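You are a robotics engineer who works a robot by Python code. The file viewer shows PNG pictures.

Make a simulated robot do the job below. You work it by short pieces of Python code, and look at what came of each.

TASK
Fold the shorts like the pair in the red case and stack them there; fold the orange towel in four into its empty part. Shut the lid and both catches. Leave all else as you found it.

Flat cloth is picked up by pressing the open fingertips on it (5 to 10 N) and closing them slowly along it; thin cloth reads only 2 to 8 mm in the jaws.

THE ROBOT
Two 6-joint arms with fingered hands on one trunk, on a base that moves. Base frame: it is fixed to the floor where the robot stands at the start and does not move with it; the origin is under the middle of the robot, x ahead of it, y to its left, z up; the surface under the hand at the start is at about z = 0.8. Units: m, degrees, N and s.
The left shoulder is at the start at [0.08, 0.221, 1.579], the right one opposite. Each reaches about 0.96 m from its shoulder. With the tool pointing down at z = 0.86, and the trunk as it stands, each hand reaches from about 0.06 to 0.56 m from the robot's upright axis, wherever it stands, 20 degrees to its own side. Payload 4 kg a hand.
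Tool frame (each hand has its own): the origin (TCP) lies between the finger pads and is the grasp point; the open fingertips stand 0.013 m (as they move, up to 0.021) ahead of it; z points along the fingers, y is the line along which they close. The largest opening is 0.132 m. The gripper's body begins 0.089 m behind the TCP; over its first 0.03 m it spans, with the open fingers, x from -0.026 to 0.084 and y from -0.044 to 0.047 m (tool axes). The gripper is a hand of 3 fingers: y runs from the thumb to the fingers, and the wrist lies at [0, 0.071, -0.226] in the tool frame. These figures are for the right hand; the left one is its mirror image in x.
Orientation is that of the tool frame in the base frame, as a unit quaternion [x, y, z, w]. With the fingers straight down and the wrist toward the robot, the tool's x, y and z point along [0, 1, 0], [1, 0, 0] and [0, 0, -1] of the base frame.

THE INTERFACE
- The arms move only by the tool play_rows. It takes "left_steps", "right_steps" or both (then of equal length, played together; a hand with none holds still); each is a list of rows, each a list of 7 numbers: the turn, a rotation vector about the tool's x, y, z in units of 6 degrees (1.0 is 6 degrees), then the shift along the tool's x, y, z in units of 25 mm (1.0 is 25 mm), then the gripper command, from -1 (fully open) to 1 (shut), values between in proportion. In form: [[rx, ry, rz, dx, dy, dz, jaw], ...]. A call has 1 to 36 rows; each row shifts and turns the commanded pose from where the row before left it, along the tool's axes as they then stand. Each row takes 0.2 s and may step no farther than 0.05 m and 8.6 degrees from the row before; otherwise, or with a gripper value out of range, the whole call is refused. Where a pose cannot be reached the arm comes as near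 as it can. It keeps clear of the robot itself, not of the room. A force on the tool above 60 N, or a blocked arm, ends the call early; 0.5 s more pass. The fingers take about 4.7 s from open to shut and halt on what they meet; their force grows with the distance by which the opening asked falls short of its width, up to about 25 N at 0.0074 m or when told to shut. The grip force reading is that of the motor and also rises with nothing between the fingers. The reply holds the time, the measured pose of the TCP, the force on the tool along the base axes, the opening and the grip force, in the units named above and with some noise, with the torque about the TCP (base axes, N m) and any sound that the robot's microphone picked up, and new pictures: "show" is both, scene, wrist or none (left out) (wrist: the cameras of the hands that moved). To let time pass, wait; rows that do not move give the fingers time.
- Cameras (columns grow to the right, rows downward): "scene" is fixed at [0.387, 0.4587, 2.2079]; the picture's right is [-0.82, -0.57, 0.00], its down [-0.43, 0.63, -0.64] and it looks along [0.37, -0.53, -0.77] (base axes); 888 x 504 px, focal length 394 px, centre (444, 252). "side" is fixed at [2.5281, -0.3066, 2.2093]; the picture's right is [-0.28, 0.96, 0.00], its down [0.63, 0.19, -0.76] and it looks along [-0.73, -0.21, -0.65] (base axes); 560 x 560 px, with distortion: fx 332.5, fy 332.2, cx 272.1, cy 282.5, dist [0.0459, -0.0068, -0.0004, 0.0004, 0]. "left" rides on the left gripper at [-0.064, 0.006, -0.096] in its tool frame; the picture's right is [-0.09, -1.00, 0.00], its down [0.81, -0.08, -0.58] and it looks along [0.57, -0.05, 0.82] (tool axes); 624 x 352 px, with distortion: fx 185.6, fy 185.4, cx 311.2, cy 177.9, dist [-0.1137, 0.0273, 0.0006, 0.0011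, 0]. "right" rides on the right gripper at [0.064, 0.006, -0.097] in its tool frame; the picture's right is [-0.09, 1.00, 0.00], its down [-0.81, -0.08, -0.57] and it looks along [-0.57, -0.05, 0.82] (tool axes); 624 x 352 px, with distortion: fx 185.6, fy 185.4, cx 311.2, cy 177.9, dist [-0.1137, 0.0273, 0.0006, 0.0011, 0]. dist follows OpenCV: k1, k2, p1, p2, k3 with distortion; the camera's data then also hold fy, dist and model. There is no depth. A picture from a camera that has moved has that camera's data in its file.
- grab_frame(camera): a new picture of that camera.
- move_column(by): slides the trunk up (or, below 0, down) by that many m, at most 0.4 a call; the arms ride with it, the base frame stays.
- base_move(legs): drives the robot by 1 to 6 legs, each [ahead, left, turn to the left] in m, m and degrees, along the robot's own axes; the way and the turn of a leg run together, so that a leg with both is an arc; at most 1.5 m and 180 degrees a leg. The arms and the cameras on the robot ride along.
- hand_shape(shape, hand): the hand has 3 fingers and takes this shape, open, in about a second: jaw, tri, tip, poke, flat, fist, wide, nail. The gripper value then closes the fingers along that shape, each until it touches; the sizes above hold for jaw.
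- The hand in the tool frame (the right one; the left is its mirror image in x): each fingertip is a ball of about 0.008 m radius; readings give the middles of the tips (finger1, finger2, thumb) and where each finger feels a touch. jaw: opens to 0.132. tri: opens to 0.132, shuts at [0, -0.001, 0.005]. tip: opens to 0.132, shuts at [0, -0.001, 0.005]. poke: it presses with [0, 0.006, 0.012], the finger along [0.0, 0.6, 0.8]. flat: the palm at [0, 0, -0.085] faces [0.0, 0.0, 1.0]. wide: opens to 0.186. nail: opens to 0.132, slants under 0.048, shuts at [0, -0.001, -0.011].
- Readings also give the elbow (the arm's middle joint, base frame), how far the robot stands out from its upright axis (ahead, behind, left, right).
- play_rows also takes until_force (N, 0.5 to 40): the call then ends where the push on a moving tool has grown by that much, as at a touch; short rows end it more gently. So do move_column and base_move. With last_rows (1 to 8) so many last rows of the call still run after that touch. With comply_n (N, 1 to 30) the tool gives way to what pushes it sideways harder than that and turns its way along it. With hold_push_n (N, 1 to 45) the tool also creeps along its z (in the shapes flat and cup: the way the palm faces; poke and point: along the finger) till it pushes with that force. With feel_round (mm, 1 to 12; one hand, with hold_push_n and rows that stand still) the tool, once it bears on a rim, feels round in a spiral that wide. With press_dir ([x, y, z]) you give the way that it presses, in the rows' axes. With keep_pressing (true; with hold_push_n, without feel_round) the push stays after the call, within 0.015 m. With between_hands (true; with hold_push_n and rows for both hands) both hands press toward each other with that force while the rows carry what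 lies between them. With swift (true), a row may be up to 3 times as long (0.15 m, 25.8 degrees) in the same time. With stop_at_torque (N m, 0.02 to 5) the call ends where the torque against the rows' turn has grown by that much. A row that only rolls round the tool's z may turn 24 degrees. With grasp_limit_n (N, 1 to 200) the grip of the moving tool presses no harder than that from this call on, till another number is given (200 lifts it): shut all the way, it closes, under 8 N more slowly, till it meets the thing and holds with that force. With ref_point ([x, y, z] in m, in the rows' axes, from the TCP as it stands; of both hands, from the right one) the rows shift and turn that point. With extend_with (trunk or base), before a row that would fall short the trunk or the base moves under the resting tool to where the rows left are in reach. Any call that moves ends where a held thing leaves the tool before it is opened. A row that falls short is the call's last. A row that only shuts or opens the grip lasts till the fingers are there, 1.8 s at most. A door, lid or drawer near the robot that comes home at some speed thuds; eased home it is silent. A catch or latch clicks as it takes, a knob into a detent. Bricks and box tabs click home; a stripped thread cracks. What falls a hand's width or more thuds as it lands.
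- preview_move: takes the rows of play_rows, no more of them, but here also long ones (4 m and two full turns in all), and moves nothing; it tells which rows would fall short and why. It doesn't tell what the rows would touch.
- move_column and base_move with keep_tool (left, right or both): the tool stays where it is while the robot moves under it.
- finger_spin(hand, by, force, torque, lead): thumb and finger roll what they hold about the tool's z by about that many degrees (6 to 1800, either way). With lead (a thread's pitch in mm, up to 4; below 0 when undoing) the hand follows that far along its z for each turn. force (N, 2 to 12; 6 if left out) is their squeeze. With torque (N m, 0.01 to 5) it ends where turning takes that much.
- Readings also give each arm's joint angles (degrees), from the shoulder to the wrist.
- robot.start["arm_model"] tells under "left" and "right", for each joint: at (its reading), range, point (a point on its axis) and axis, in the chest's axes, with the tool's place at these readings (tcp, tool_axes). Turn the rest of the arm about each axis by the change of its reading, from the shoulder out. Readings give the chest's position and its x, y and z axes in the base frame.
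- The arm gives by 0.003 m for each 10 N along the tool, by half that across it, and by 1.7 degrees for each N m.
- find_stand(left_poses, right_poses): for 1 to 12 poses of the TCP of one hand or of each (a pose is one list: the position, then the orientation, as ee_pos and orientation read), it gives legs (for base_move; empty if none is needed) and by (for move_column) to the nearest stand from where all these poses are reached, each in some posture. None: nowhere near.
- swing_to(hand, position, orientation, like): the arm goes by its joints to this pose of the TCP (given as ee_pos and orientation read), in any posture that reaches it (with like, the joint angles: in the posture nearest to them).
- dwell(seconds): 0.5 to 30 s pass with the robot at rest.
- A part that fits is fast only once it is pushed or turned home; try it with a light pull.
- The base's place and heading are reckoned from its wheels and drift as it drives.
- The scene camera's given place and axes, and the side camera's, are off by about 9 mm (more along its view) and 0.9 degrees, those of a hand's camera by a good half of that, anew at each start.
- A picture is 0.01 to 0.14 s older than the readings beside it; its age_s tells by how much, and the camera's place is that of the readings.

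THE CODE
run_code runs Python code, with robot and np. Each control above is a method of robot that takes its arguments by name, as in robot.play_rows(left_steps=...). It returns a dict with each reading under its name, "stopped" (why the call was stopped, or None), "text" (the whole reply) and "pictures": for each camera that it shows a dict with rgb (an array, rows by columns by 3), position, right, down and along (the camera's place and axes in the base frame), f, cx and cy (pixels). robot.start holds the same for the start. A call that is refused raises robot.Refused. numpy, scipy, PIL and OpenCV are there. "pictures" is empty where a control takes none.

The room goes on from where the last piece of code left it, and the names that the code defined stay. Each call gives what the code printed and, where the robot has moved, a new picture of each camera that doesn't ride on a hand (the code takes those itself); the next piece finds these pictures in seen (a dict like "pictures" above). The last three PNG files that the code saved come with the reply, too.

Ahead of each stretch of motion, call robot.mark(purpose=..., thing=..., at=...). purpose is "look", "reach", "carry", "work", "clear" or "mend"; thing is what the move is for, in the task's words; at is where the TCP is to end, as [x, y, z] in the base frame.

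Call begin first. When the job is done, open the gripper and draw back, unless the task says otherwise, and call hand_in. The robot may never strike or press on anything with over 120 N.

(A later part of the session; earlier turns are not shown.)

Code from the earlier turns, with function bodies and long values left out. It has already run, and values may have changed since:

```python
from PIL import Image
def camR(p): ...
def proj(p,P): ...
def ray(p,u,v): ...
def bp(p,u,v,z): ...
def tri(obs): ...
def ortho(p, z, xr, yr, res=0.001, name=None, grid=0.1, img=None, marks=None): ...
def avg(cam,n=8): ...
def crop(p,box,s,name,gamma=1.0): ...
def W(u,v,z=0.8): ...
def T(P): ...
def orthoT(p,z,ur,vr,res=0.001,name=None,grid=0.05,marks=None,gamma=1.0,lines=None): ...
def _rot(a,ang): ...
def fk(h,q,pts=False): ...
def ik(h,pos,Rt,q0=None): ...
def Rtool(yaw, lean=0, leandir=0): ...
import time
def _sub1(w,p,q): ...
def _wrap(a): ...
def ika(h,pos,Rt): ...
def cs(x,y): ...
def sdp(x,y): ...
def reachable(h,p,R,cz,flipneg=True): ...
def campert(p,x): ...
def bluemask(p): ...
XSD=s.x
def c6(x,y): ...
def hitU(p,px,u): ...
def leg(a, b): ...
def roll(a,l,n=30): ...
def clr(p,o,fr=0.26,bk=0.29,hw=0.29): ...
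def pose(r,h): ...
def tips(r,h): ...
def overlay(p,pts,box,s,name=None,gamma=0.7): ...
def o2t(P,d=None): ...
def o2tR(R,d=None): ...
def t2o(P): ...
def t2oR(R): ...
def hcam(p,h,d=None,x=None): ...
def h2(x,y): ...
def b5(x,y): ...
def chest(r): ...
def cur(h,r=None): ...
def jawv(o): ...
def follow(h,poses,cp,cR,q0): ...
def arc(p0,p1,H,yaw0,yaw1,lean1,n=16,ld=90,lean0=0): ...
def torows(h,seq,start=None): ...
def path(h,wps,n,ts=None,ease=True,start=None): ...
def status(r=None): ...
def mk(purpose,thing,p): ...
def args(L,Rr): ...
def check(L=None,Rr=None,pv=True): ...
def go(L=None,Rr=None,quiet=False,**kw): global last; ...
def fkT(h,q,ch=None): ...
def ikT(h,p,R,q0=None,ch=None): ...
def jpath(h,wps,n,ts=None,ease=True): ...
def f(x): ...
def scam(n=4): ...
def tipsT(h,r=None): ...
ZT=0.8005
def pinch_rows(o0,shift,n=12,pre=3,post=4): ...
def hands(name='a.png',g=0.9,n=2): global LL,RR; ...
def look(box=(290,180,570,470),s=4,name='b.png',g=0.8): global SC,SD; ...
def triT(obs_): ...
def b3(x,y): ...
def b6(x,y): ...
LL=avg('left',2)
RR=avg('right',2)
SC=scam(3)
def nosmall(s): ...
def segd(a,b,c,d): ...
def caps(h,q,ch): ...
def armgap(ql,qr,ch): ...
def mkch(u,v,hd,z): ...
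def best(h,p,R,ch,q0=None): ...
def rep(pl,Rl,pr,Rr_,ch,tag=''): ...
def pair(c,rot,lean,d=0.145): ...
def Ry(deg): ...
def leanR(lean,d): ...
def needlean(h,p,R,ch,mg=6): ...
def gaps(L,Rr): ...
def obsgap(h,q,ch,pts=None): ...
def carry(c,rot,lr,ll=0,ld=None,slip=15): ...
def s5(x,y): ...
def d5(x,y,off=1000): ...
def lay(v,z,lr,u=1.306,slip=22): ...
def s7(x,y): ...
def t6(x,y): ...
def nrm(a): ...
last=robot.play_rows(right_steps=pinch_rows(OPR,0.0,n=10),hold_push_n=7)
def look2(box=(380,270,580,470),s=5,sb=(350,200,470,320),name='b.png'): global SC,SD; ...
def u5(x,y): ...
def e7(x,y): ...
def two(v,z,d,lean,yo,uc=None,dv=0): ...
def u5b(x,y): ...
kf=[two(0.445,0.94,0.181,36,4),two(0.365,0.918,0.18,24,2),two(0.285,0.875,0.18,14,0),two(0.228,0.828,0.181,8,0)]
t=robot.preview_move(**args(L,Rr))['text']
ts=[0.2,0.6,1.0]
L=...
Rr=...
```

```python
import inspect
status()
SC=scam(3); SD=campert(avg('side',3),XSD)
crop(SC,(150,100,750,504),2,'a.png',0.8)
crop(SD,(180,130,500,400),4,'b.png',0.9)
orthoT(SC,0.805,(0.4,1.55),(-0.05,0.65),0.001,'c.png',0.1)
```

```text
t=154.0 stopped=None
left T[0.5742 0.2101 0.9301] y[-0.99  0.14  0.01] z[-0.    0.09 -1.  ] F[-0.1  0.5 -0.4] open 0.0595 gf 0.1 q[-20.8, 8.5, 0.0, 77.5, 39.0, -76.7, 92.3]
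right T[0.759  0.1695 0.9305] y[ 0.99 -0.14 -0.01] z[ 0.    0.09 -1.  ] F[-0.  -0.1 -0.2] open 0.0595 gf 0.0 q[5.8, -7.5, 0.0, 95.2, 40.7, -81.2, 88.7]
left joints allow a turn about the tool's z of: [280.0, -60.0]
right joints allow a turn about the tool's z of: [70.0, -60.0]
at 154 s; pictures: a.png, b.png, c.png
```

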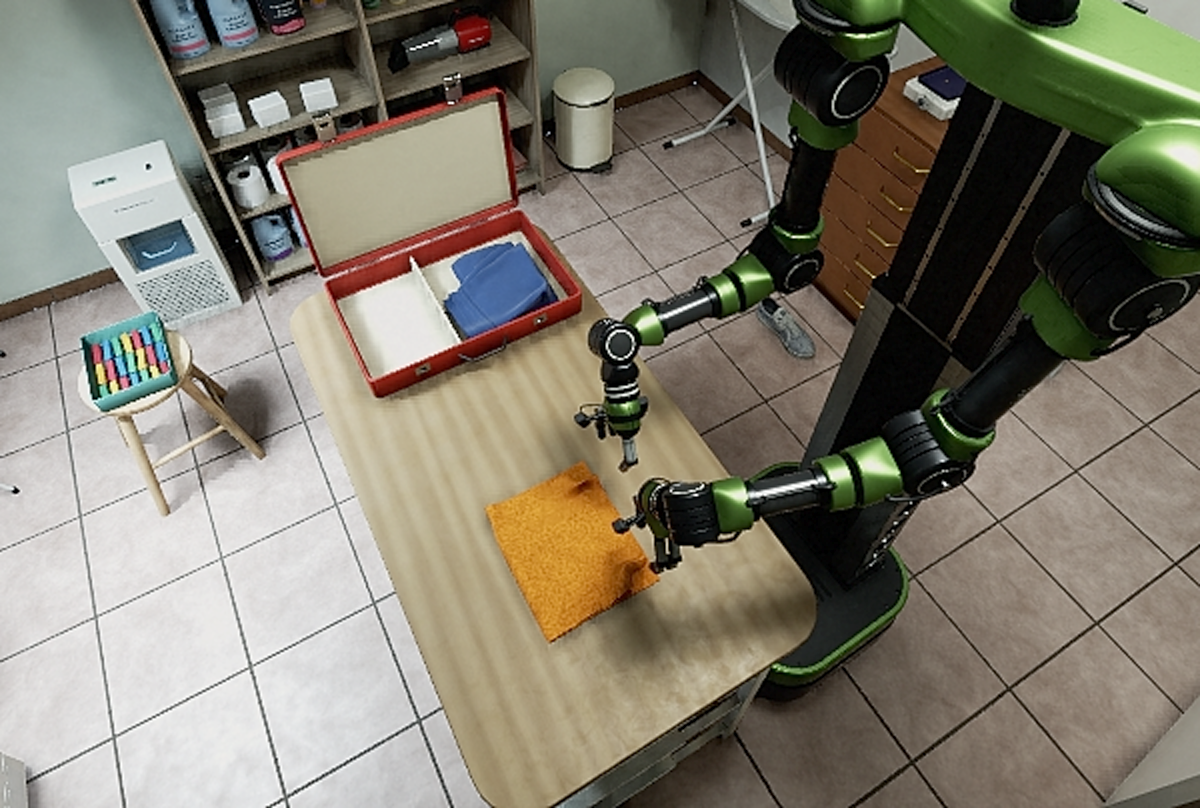

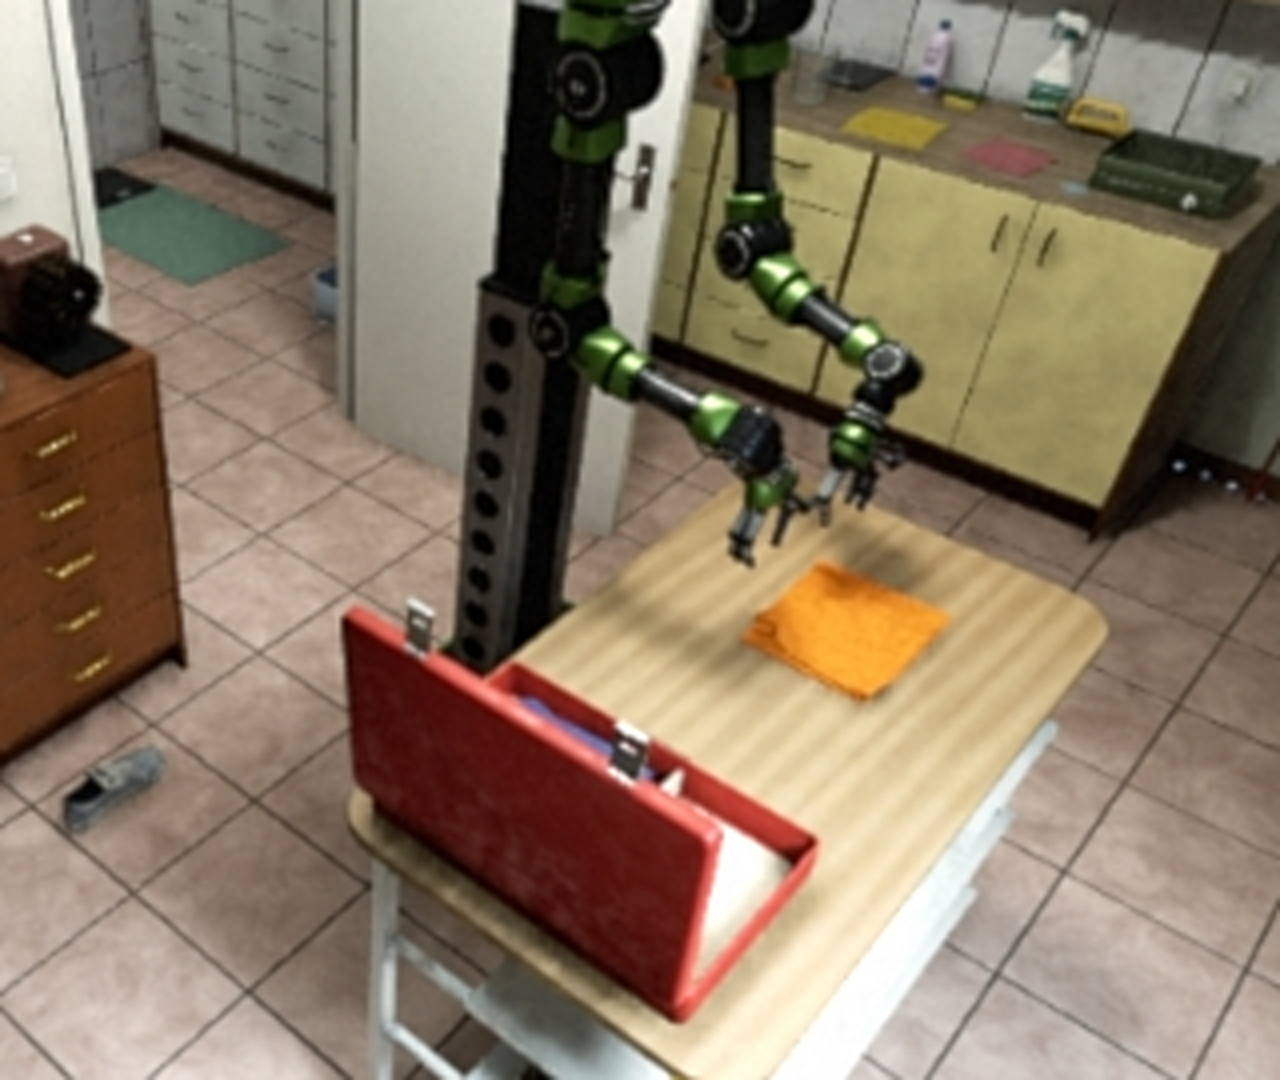

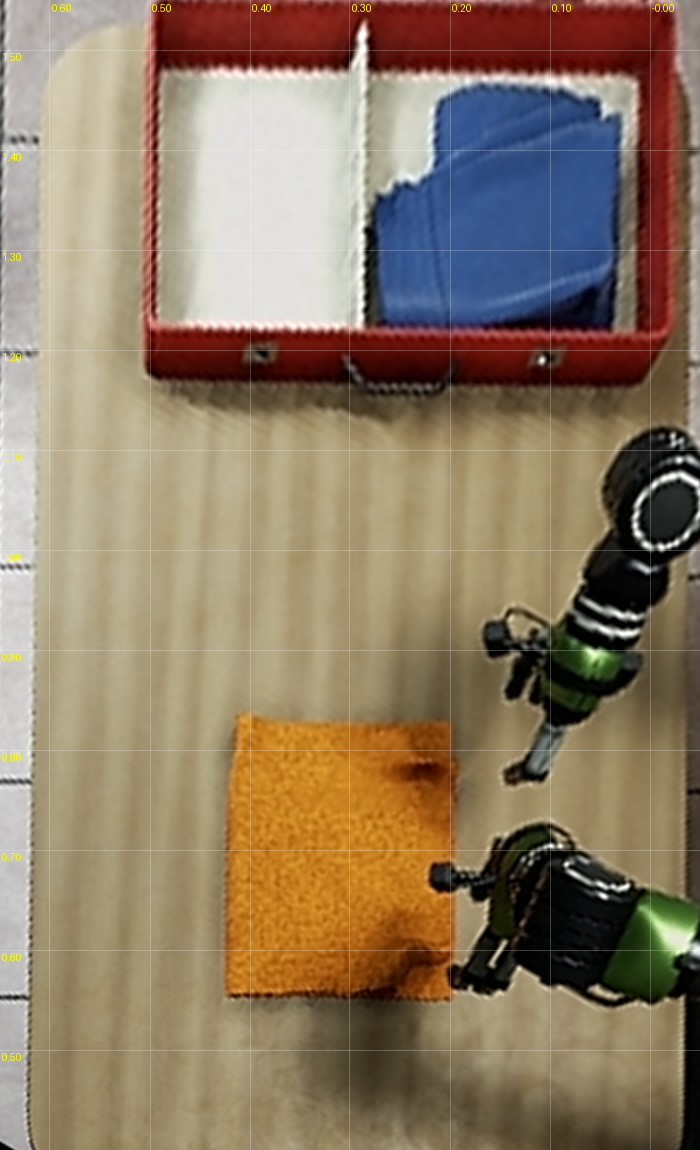

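```python
hands('a.png')
print(chest(last))
D=0.132
for u0,v0,z in [(0.725,-0.115,1.584),(0.725,-0.115,1.52),(0.725,-0.115,1.48),(0.70,-0.15,1.52),(0.75,-0.14,1.52)]:
    ch=mkch(u0,v0,91,z)
    print(u0,v0,z)
    for (c,rot,lr) in [((0.688,0.312,0.82),0,0),((0.688,0.312,0.99),0,20),((0.688,0.312,0.99),0,35),((0.688,0.312,0.99),0,44),((0.76,0.35,1.0),45,44),((0.83,0.45,1.0),90,44)]:
        l,r=carry(c,rot,lr,0,None,22)
        rep(l[0],l[1],r[0],r[1],ch,str((c,rot,lr)))
```

```text
(array([ 0.59302402, -0.27821304,  1.5834    ]), array([[-4.42074048e-02, -9.98998371e-01,  2.99511557e-04],
       [ 9.98998371e-01, -4.42074048e-02,  1.77772125e-03],
       [-1.70000000e-03,  4.00000000e-04,  1.00000000e+00]]))
0.725 -0.115 1.584
((0.688, 0.312, 0.82), 0, 0) 27 50 0.018 [-16.  27.   0.  29.  42. -71.  60.] [-35.  -3.   0.  71.  36. -40. 122.]
((0.688, 0.312, 0.99), 0, 20) 15 36 0.053 [ -16.   13.    0.   81.   40. -100.   85.] [-39. -20.   0. 111.  26. -40. 130.]
((0.688, 0.312, 0.99), 0, 35) 15 39 0.08 [ -16.   13.    0.   81.   40. -100.   85.] [-42. -26.   0. 108.  38. -19. 112.]
((0.688, 0.312, 0.99), 0, 44) 15 38 0.092 [ -16.   13.    0.   81.   40. -100.   85.] [-44. -28.   0. 104.  82.  -8.  64.]
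((0.76, 0.35, 1.0), 45, 44) 37 36 0.089 [-19.  11.   0.  86.  36. -78. 116.] [ -6. -25.   0. 111.  49. -68.  43.]
((0.83, 0.45, 1.0), 90, 44) 18 23 0.047 [-26.  17.   0.  77.  17. -57. 154.] [  1.  -0.   0.  96.  19. -92.  12.]
0.725 -0.115 1.52
((0.688, 0.312, 0.82), 0, 0) 31 41 0.018 [-16.  17.   0.  57.  40. -84.  73.] [-35.  -7.   0.  87.  30. -49. 131.]
((0.688, 0.312, 0.99), 0, 20) 7 26 0.05 [ -16.   14.    0.   91.   42. -108.   92.] [-39. -20.   0. 121.  22. -50. 136.]
((0.688, 0.312, 0.99), 0, 35) 7 27 0.061 [ -16.   14.    0.   91.   42. -108.   92.] [-42. -27.   0. 120.  25. -27. 126.]
((0.688, 0.312, 0.99), 0, 44) 7 30 0.072 [ -16.   14.    0.   91.   42. -108.   92.] [-44. -30.   0. 117.  37. -14. 110.]
((0.76, 0.35, 1.0), 45, 44) 28 25 0.089 [-19.  12.   0.  95.  35. -87. 122.] [ -6. -25.   0. 122.  47. -75.  51.]
((0.83, 0.45, 1.0), 90, 44) 15 13 0.047 [-26.  18.   0.  87.  15. -68. 157.] [   1.    0.    0.  106.   19. -102.   15.]
0.725 -0.115 1.48
((0.688, 0.312, 0.82), 0, 0) 24 37 0.018 [-16.  15.   0.  68.  39. -91.  78.] [-35.  -9.   0.  95.  27. -55. 135.]
((0.688, 0.312, 0.99), 0, 20) 3 20 0.038 [ -16.   15.    0.   96.   43. -112.   97.] [-39. -19.   0. 127.  20. -56. 139.]
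((0.688, 0.312, 0.99), 0, 35) 3 20 0.05 [ -16.   15.    0.   96.   43. -112.   97.] [-42. -27.   0. 127.  21. -34. 131.]
((0.688, 0.312, 0.99), 0, 44) 3 23 0.059 [ -16.   15.    0.   96.   43. -112.   97.] [-44. -31.   0. 124.  26. -19. 121.]
((0.76, 0.35, 1.0), 45, 44) 23 18 0.089 [-19.  13.   0. 100.  35. -92. 125.] [ -6. -25.   0. 129.  46. -80.  56.]
((0.83, 0.45, 1.0), 90, 44) 13 7 0.047 [-26.  19.   0.  92.  15. -74. 159.] [   1.    2.    0.  111.   20. -108.   18.]
0.7 -0.15 1.52
((0.688, 0.312, 0.82), 0, 0) 36 48 0.018 [-18.  26.   0.  43.  40. -79.  71.] [-29.  -5.   0.  84.  33. -53. 124.]
((0.688, 0.312, 0.99), 0, 20) 11 27 0.053 [ -18.   20.    0.   82.   41. -104.   92.] [-30. -18.   0. 120.  30. -54. 126.]
((0.688, 0.312, 0.99), 0, 35) 11 28 0.073 [ -18.   20.    0.   82.   41. -104.   92.] [-31. -25.   0. 119.  41. -34. 108.]
((0.688, 0.312, 0.99), 0, 44) 11 31 0.083 [ -18.   20.    0.   82.   41. -104.   92.] [-32. -28.   0. 116.  60. -24.  86.]
((0.76, 0.35, 1.0), 45, 44) 31 28 0.089 [-21.  18.   0.  87.  35. -84. 121.] [  0. -20.   0. 119.  48. -81.  48.]
((0.83, 0.45, 1.0), 90, 44) 15 13 0.047 [-27.  25.   0.  77.  15. -64. 157.] [   5.    6.    0.  100.   19. -102.   12.]
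0.75 -0.14 1.52
((0.688, 0.312, 0.82), 0, 0) 30 40 0.018 [-12.  21.   0.  51.  39. -85.  69.] [-36.  -2.   0.  81.  29. -49. 132.]
((0.688, 0.312, 0.99), 0, 20) 6 30 0.041 [ -12.   17.    0.   87.   41. -109.   89.] [-40. -15.   0. 117.  21. -51. 138.]
((0.688, 0.312, 0.99), 0, 35) 6 31 0.052 [ -12.   17.    0.   87.   41. -109.   89.] [-42. -22.   0. 116.  23. -29. 128.]
((0.688, 0.312, 0.99), 0, 44) 6 34 0.062 [ -12.   17.    0.   87.   41. -109.   89.] [-44. -25.   0. 113.  33. -16. 115.]
((0.76, 0.35, 1.0), 45, 44) 27 28 0.089 [-15.  14.   0.  92.  36. -88. 118.] [-11. -21.   0. 119.  45. -73.  56.]
((0.83, 0.45, 1.0), 90, 44) 19 15 0.047 [-22.  20.   0.  84.  18. -68. 153.] [  -2.    4.    0.  101.   19. -100.   18.]
at 154 s; pictures: a.png
```

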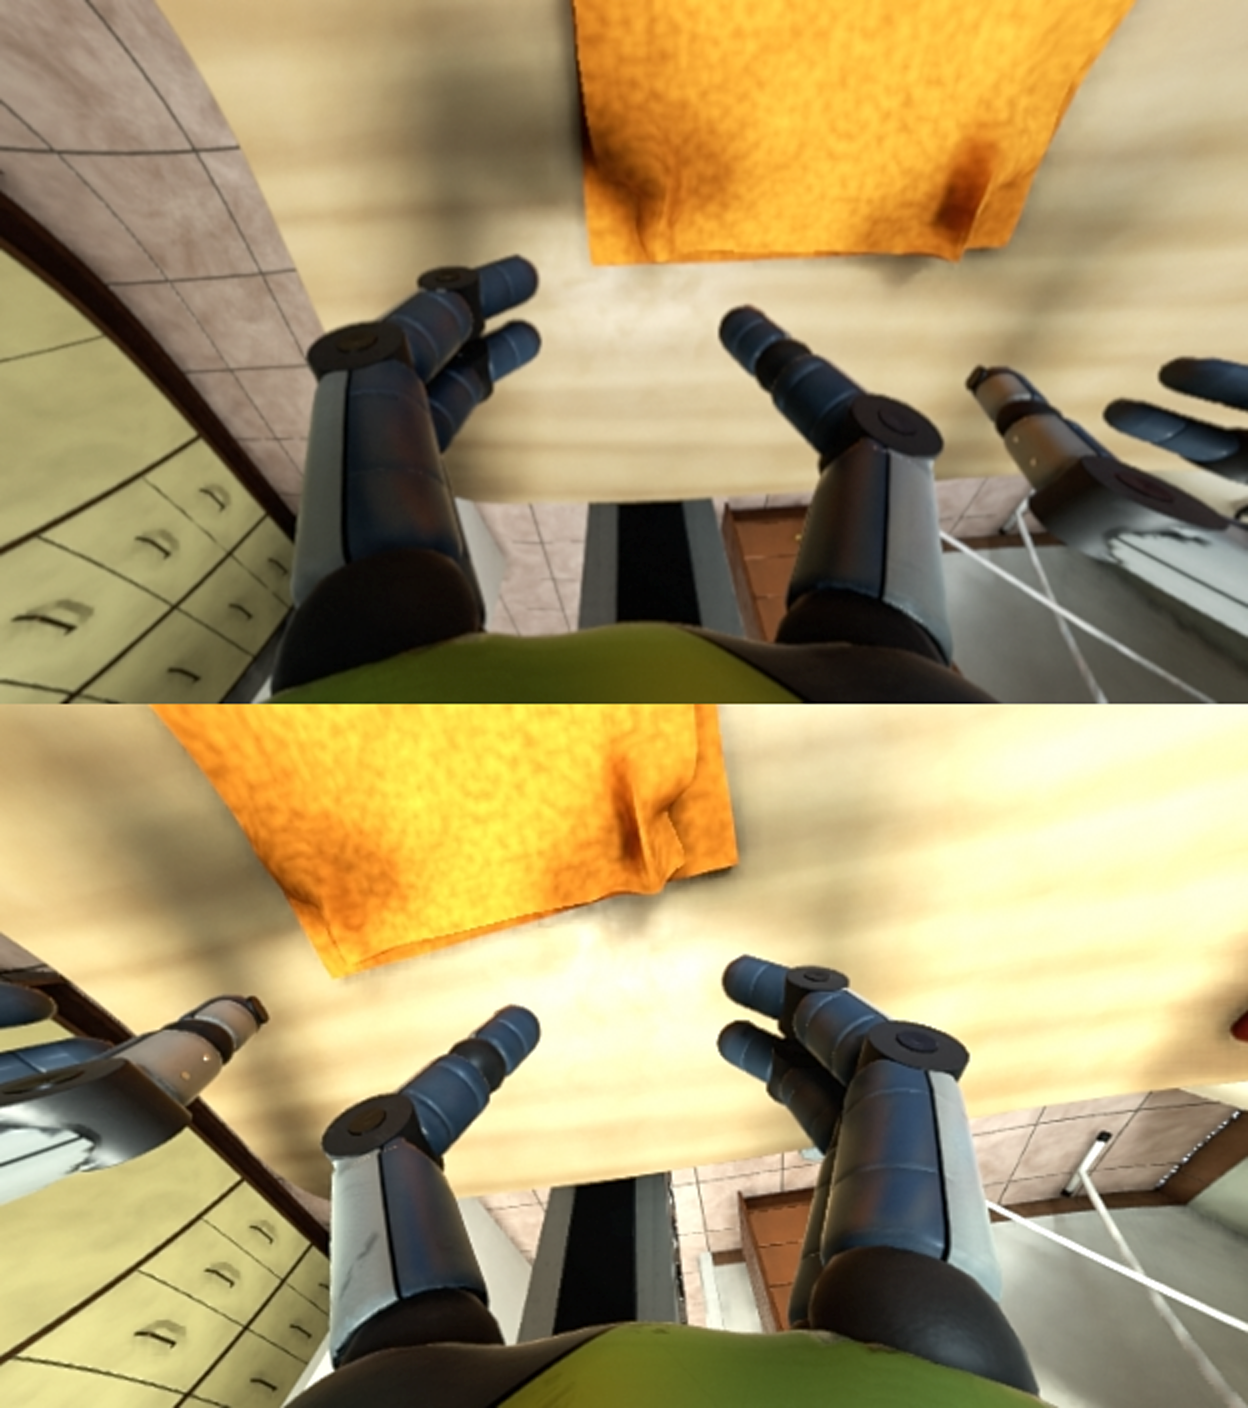

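```python
print(last['text'])
for u0,v0,z in [(1.2,-0.115,1.584),(1.2,-0.115,1.55),(1.2,-0.115,1.52),(1.2,-0.10,1.55)]:
    ch=mkch(u0,v0,91,z)
    print(u0,v0,z)
    for (c,rot,lr) in [((1.325,0.50,1.0),90,44),((1.325,0.56,0.94),90,40),((1.325,0.53,0.94),90,40),((1.325,0.44,0.89),90,22),((1.325,0.36,0.84),90,10),((1.325,0.36,0.92),90,22)]:
        l,r=carry(c,rot,lr,0,88,22)
        rep(l[0],l[1],r[0],r[1],ch,str((c,rot,lr)))
        q,m=best('right',r[0],r[1],ch)
        if q is not None: print('    lid gap',round(obsgap('right',q,ch),3))
```

```text
time: 154.0
left_ee_pos: [0.592, -0.0438, 0.9301]
left_orientation: [-0.483, 0.874, 0.026, 0.034]
left_force: [0.1, 0.5, -0.4]
left_ft_torque: [-0.09, 0.02, -0.01]
left_opening: 0.0595
left_gripper_force: 0.1
left_shape: jaw
left_fingertips: [[-0.0118, 0.0373, 0.0065], [0.0123, 0.0379, 0.0053], [0.0003, -0.0388, 0.0042]]
left_joint angles: [-20.8, 8.5, 0.0, 77.5, 39.0, -76.7, 92.3]
left_elbow: [0.295, -0.275, 1.218]
right_ee_pos: [0.7441, -0.1564, 0.9305]
right_orientation: [0.874, 0.483, 0.036, -0.027]
right_force: [-0.1, -0.1, -0.2]
right_ft_torque: [0.02, 0.0, -0.01]
right_opening: 0.0595
right_gripper_force: 0.0
right_shape: jaw
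right_fingertips: [[0.0119, 0.0374, 0.0049], [-0.0123, 0.0375, 0.0053], [-0.0002, -0.0384, 0.004]]
right_joint angles: [5.8, -7.5, 0.0, 95.2, 40.7, -81.2, 88.7]
right_elbow: [0.638, -0.516, 1.207]
left joints allow a turn about the tool's z of: [280.0, -60.0]
right joints allow a turn about the tool's z of: [70.0, -60.0]
trunk travel left (down, up): [-0.836, 0.004]
robot x, y, heading: [0.4094, -0.4983, 68.5]
stands out: [0.57, 0.29, 0.31, 0.32]
chest position: [0.4096, -0.4972, 1.5834]
chest axes: [[0.368, 0.9298, -0.0017], [-0.9298, 0.368, 0.0004], [0.001, 0.0015, 1.0]]
1.2 -0.115 1.584
((1.325, 0.5, 1.0), 90, 44) 20 26 0.035 [-26.  27.   0.  62.  18. -53. 152.] [ -1.   7.   0.  88.  10. -89.  16.]
    lid gap 0.032
((1.325, 0.56, 0.94), 90, 40) no -99 35.515705121736886
    lid gap 0.026
((1.325, 0.53, 0.94), 90, 40) 30 33 0.031 [-25.  38.   0.  32.  26. -36. 140.] [ -1.  15.   0.  68.  10. -82.  15.]
    lid gap 0.025
((1.325, 0.44, 0.89), 90, 22) 24 20 0.017 [-29.  22.   0.  51.  21. -37. 148.] [ -0.  13.   0.  65.  11. -95.  17.]
    lid gap 0.019
((1.325, 0.36, 0.84), 90, 10) 19 16 0.01 [-34.  12.   0.  56.  18. -31. 153.] [ -0.  11.   0.  59.  12. -99.  17.]
    lid gap 0.011
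((1.325, 0.36, 0.92), 90, 22) 12 12 0.017 [-34.   7.   0.  77.  13. -46. 160.] [  -1.   -1.    0.   88.   12. -103.   19.]
    lid gap 0.023
1.2 -0.115 1.55
((1.325, 0.5, 1.0), 90, 44) 18 20 0.035 [-26.  26.   0.  69.  17. -59. 154.] [ -1.   7.   0.  94.  10. -95.  17.]
    lid gap 0.031
((1.325, 0.56, 0.94), 90, 40) 27 29 0.031 [-23.  44.   0.  29.  26. -38. 140.] [ -0.  19.   0.  68.  10. -86.  15.]
    lid gap 0.026
((1.325, 0.53, 0.94), 90, 40) 26 27 0.031 [-25.  34.   0.  46.  22. -44. 146.] [ -1.  14.   0.  76.  10. -88.  16.]
    lid gap 0.025
((1.325, 0.44, 0.89), 90, 22) 20 14 0.017 [-29.  19.   0.  61.  18. -44. 152.] [  -0.   12.    0.   73.   11. -101.   18.]
    lid gap 0.019
((1.325, 0.36, 0.84), 90, 10) 15 10 0.01 [-34.  10.   0.  66.  15. -37. 157.] [  -0.    9.    0.   68.   12. -105.   19.]
    lid gap 0.011
((1.325, 0.36, 0.92), 90, 22) 10 6 0.017 [-34.   6.   0.  84.  12. -52. 162.] [  -1.   -2.    0.   94.   12. -109.   20.]
    lid gap 0.023
1.2 -0.115 1.52
((1.325, 0.5, 1.0), 90, 44) 17 15 0.035 [-26.  27.   0.  73.  16. -63. 155.] [  -1.    7.    0.   98.   10. -100.   18.]
    lid gap 0.028
((1.325, 0.56, 0.94), 90, 40) 27 24 0.031 [-23.  40.   0.  41.  22. -46. 145.] [ -0.  19.   0.  74.  10. -91.  16.]
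    lid gap 0.026
((1.325, 0.53, 0.94), 90, 40) 23 22 0.031 [-25.  33.   0.  54.  19. -50. 149.] [ -1.  14.   0.  81.  10. -93.  17.]
    lid gap 0.025
((1.325, 0.44, 0.89), 90, 22) 18 9 0.017 [-29.  18.   0.  68.  16. -49. 154.] [  -0.   11.    0.   79.   12. -106.   19.]
    lid gap 0.019
((1.325, 0.36, 0.84), 90, 10) 13 4 0.01 [-34.   8.   0.  73.  13. -43. 159.] [  -0.    7.    0.   76.   13. -111.   20.]
    lid gap 0.011
((1.325, 0.36, 0.92), 90, 22) 9 1 0.017 [-34.   6.   0.  89.  11. -57. 163.] [  -1.   -2.    0.  100.   12. -114.   21.]
    lid gap 0.023
1.2 -0.1 1.55
((1.325, 0.5, 1.0), 90, 44) 17 20 0.035 [-26.  24.   0.  72.  16. -60. 155.] [ -1.   4.   0.  97.  10. -95.  17.]
    lid gap 0.03
((1.325, 0.56, 0.94), 90, 40) 29 28 0.031 [-24.  38.   0.  39.  23. -42. 143.] [ -1.  17.   0.  72.  10. -87.  15.]
    lid gap 0.026
((1.325, 0.53, 0.94), 90, 40) 24 26 0.031 [-25.  31.   0.  51.  20. -47. 148.] [ -1.  12.   0.  79.  10. -89.  16.]
    lid gap 0.025
((1.325, 0.44, 0.89), 90, 22) 19 13 0.017 [-30.  17.   0.  65.  17. -44. 153.] [  -0.    9.    0.   77.   11. -102.   18.]
    lid gap 0.019
((1.325, 0.36, 0.84), 90, 10) 13 9 0.01 [-35.   7.   0.  69.  14. -38. 159.] [  -0.    6.    0.   72.   12. -106.   19.]
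    lid gap 0.011
((1.325, 0.36, 0.92), 90, 22) 9 6 0.017 [-35.   4.   0.  86.  11. -52. 163.] [  -1.   -4.    0.   97.   12. -109.   20.]
    lid gap 0.023
at 154 s; pictures: none, as the robot has not moved
```

```python
cp,cR=chest(last); hd=np.degrees(np.arctan2(cR[1,0],cR[0,0]))
a=(cp[0],cp[1],hd); b=(0.69,-0.238,91.8); c=(0.725,-0.117,91.0)
legs=[leg(a,b),leg(b,c)]; print(a,legs)
mk('reach','orange towel',(0.72,0.375,0.93))
last=robot.base_move(legs=legs); status(); print(chest(last))
hands('a.png')
SC=scam(3); orthoT(SC,0.805,(0.4,1.1),(0.05,0.6),0.0007,'c.png',0.1)
```

```text
(np.float64(0.5930240234499042), np.float64(-0.2782130434511614), np.float64(92.53378425068294)) [[0.03651783871875527, -0.09842777550428332, -0.7337842506829446], [0.12010972969289457, -0.037946153939648314, -0.7999999999999972]]
t=157.0 stopped=None
left T[0.7164 0.3662 0.9305] y[-0.99  0.16  0.01] z[ 0.    0.09 -1.  ] F[-0.4  0.3 -0.4] open 0.0595 gf 0.0 q[-20.8, 8.4, 0.0, 77.6, 39.0, -76.7, 92.3]
right T[0.9006 0.3214 0.9308] y[ 0.99 -0.16 -0.01] z[ 0.    0.09 -1.  ] F[ 0.  -0.1 -0.4] open 0.0595 gf 0.0 q[5.9, -7.5, 0.0, 95.2, 40.7, -81.2, 88.7]

(array([ 0.72296946, -0.12260381,  1.5834    ]), array([[-1.95976967e-02, -9.99830396e-01, -1.13113112e-04],
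       [ 9.99830396e-01, -1.95976967e-02,  4.97197570e-04],
       [-5.00000000e-04, -1.00000000e-04,  1.00000000e+00]]))
at 157 s; pictures: scene, side, a.png, c.png
```

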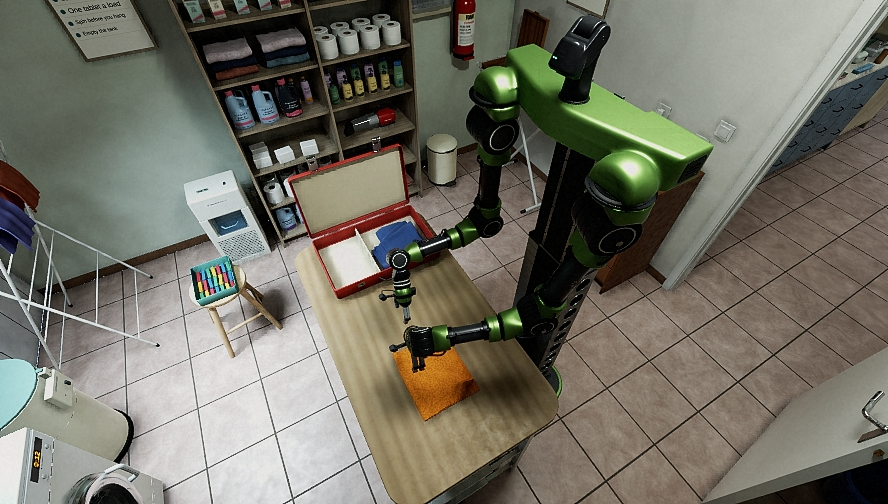

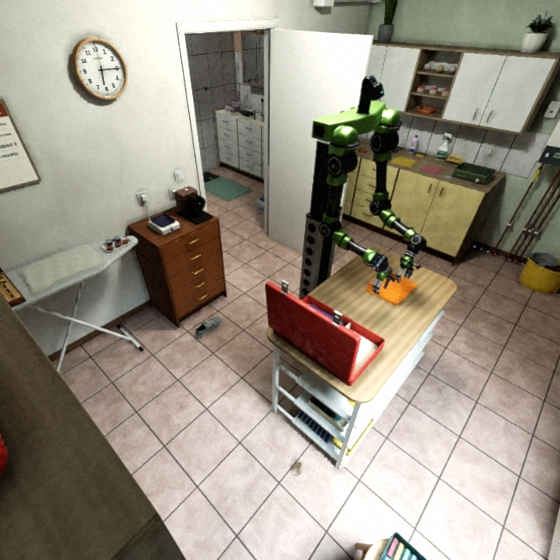

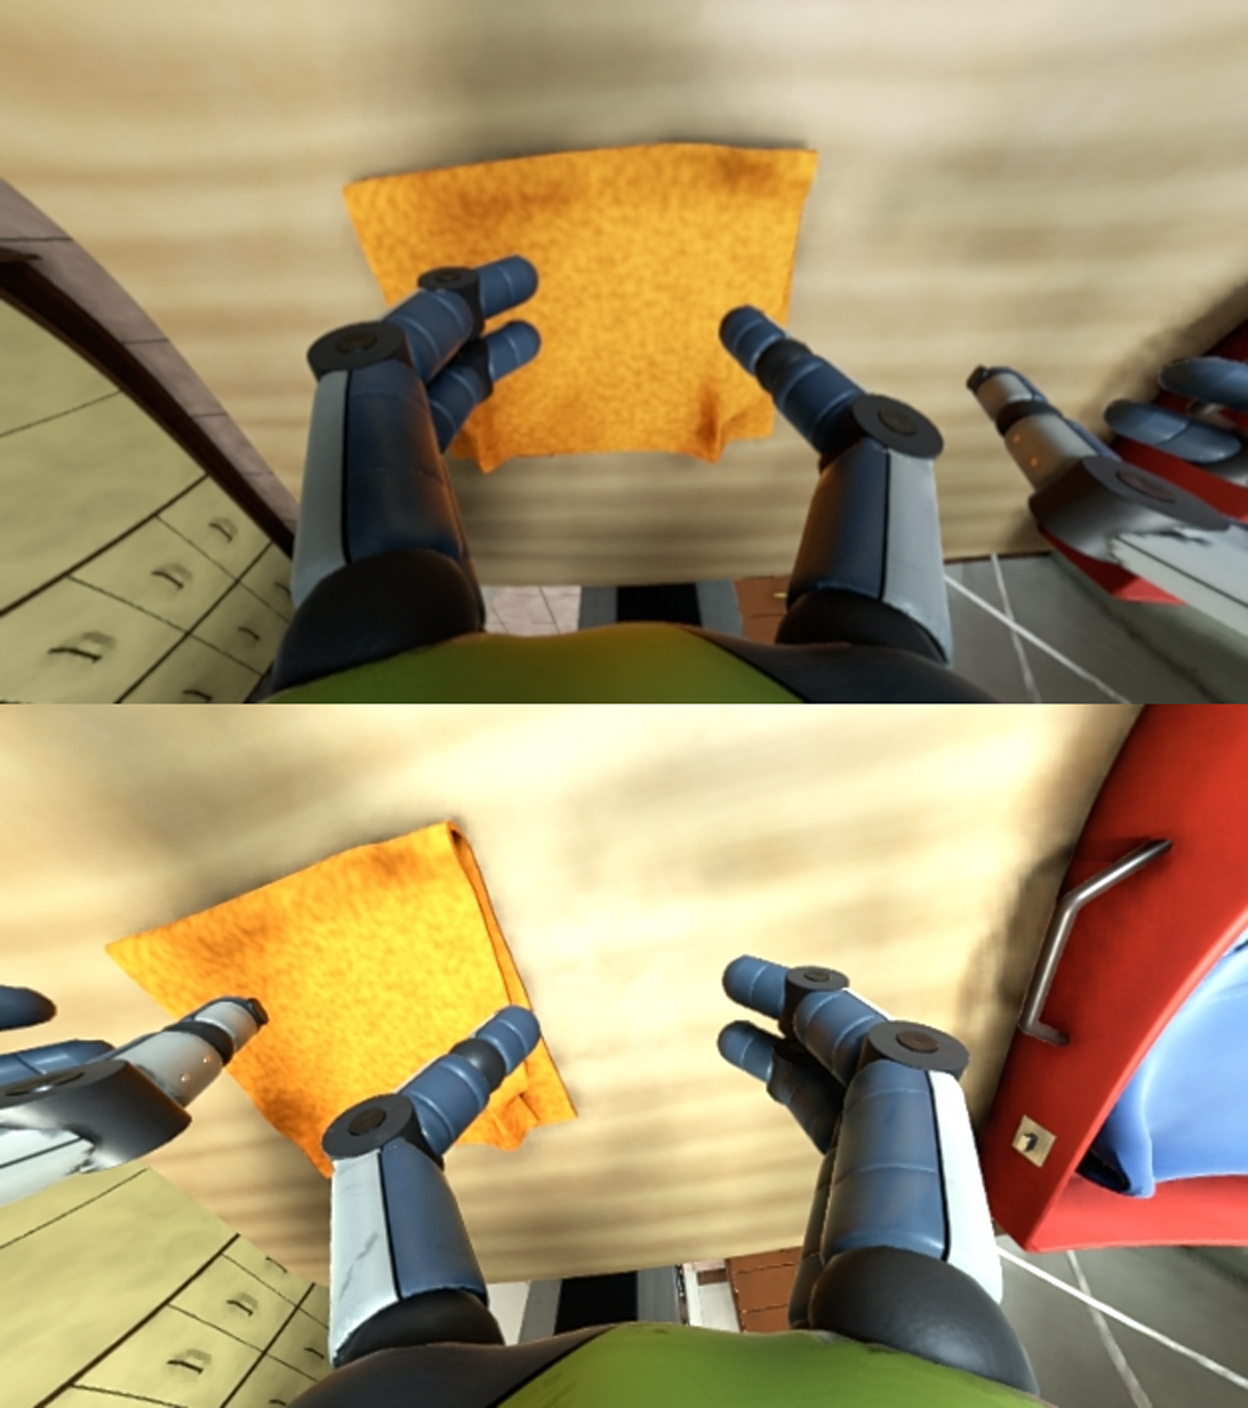

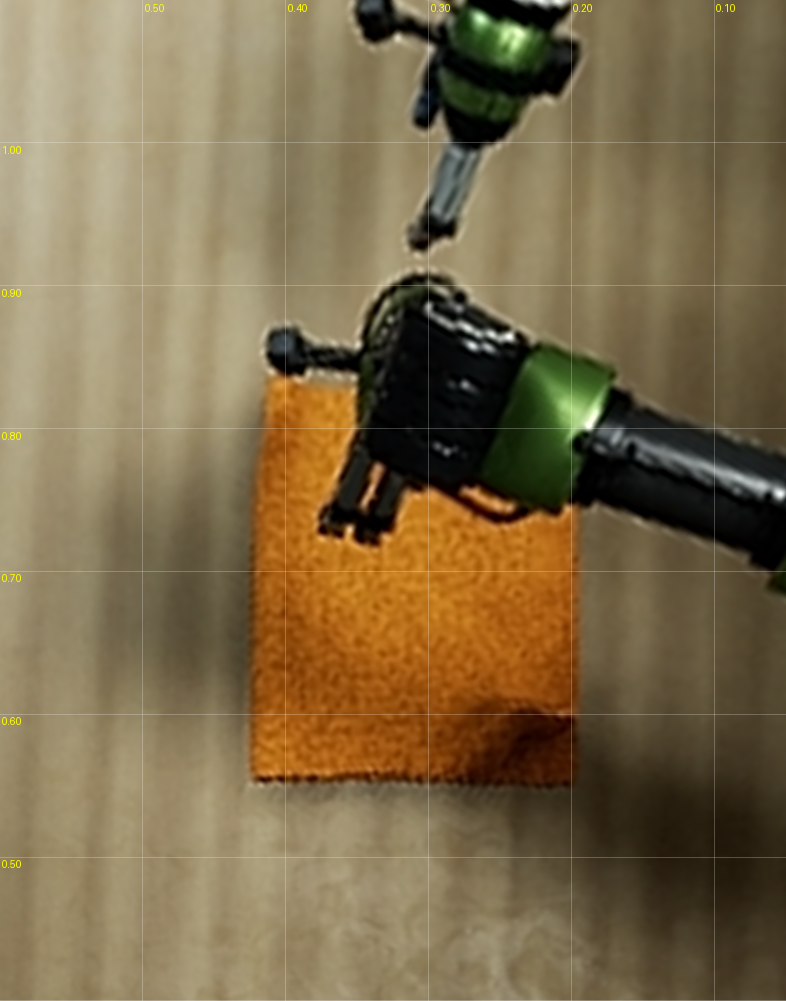

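```python
orthoT(LL,0.805,(0.5,0.9),(0.15,0.5),0.0005,'b.png',0.05)
orthoT(RR,0.805,(0.5,0.9),(0.15,0.5),0.0005,'c.png',0.05)
```

```text
at 157 s; pictures: b.png, c.png
```

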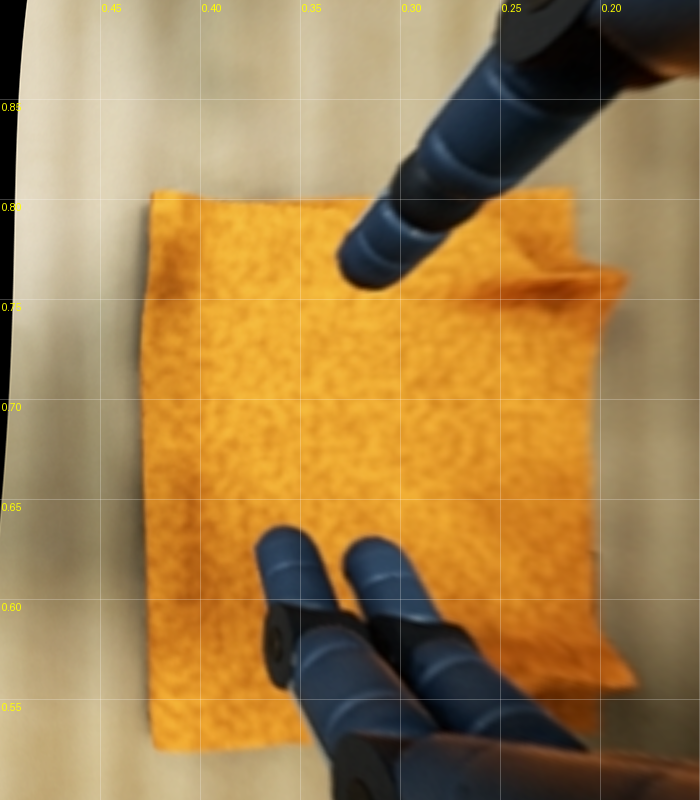

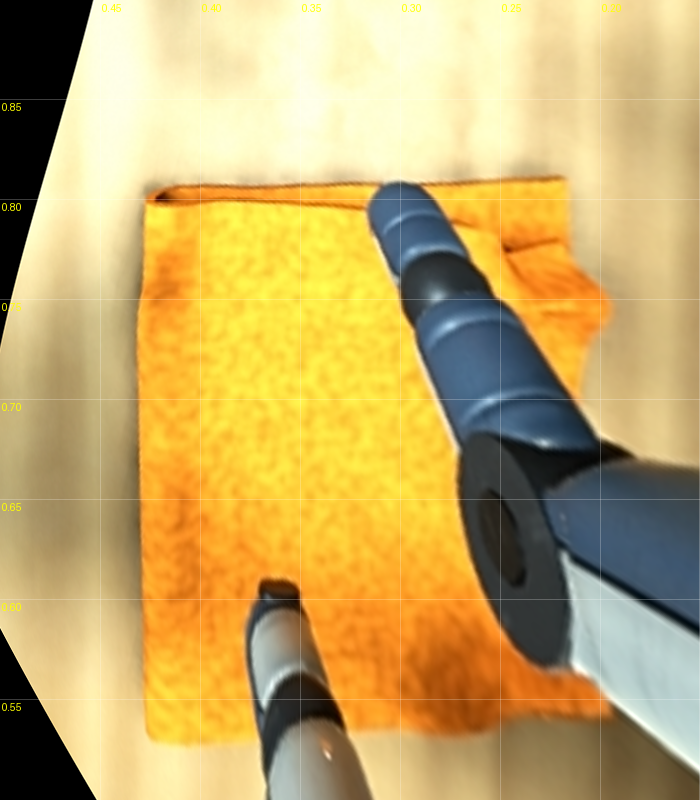

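```python
a=orthoT(hcam(LL,'left'),0.805,(0.5,0.9),(0.15,0.5),0.0005,None,0.05)
b=orthoT(hcam(RR,'right'),0.805,(0.5,0.9),(0.15,0.5),0.0005,None,0.05)
Image.fromarray(np.hstack([a,b])).save('b.png')
```

```text
at 157 s; pictures: b.png
```

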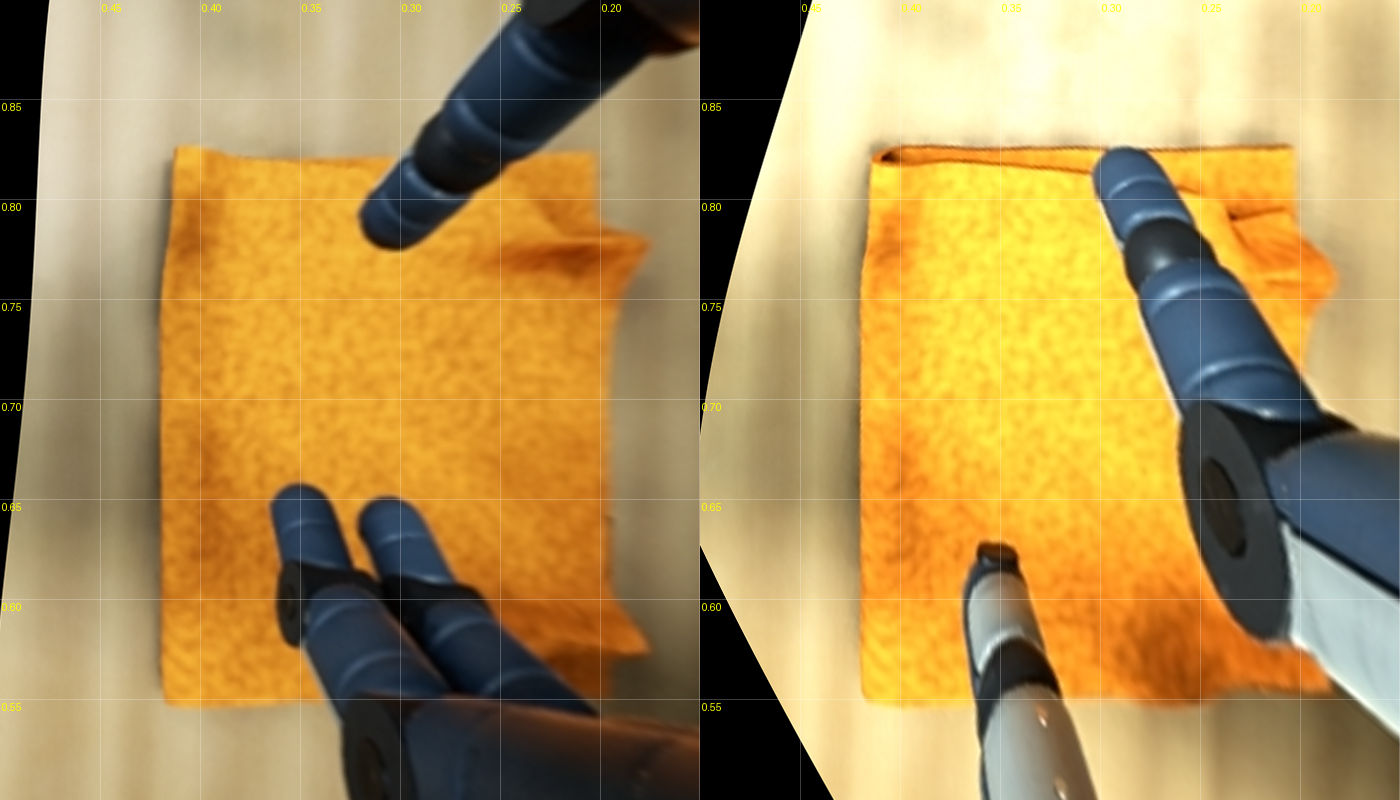

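```python
D=0.135
l,r=carry((0.687,0.308,ZT+0.026),0,0,0,None,22)
L=path('left',[(l[0]+[0.004,0,0.05],l[1],0.06),(l[0],l[1],0.06)],14,ts=[0.65,1])
Rr=path('right',[((0.79,0.245,0.90),Rtool(-14,2,90),0.06),(r[0]+[0.012,-0.003,0.035],r[1],0.06),(r[0],r[1],0.06)],14,ts=[0.4,0.76,1])
check(L,Rr); print(gaps(L,Rr)); print(l[0],r[0])
```

```text
left margin [38, 37, 36, 35, 34, 33, 33, 32, 33, 35, 37, 38, 33, 29] maxstep mm 11 deg 2.3 dq 5.0 qend [-16.  27.   0.  31.  42. -72.  61.]
right margin [36, 38, 41, 45, 49, 51, 53, 52, 48, 46, 46, 47, 48, 49] maxstep mm 30 deg 1.2 dq 5.0 qend [-35.  -4.   0.  73.  35. -41. 123.]
every row is in reach
[84, 79, 76, 75, 75, 63, 47, 34, 27, 24, 24, 23, 22, 21]
[0.688  0.3755 0.8265] [0.686  0.2405 0.8265]
at 157 s; pictures: scene, side
```

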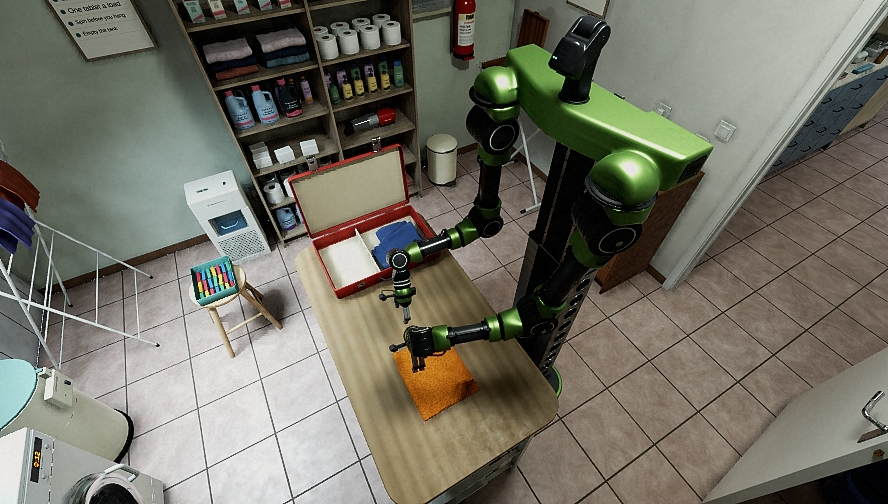

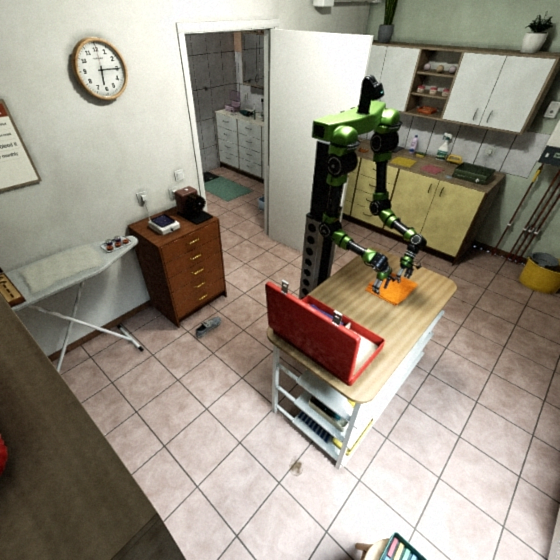

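```python
mk('reach','orange towel',r[0])
go(L,Rr); hands('a.png')
print(tipsT('left'),tipsT('right'))
```

```text
t=160.3 stopped=None
left T[0.6882 0.3764 0.8258] y[-0.91  0.42 -0.  ] z[ 0. -0. -1.] F[ 0.6  0.7 -0.1] open 0.0595 gf 0.0 q[-16.3, 25.3, 0.0, 33.7, 41.7, -72.5, 62.5]
right T[0.6862 0.2417 0.826 ] y[ 0.95 -0.31  0.  ] z[ 0. -0. -1.] F[ 0.3 -0.3 -0.3] open 0.0595 gf 0.1 q[-35.4, -4.0, 0.0, 73.8, 34.4, -40.8, 123.9]
left joints allow a turn about the tool's z of: [10.0, -80.0]
right joints allow a turn about the tool's z of: [20.0, -120.0]
[array([0.65925623, 0.40268997, 0.81922185]), array([0.64861569, 0.38105873, 0.82043765]), array([0.72328838, 0.35983223, 0.8216729 ])] [array([0.72542125, 0.24126821, 0.82126962]), array([0.71794841, 0.21825076, 0.8208649 ]), array([0.64963684, 0.25348584, 0.8218285 ])]
at 160 s; pictures: scene, side, a.png
```

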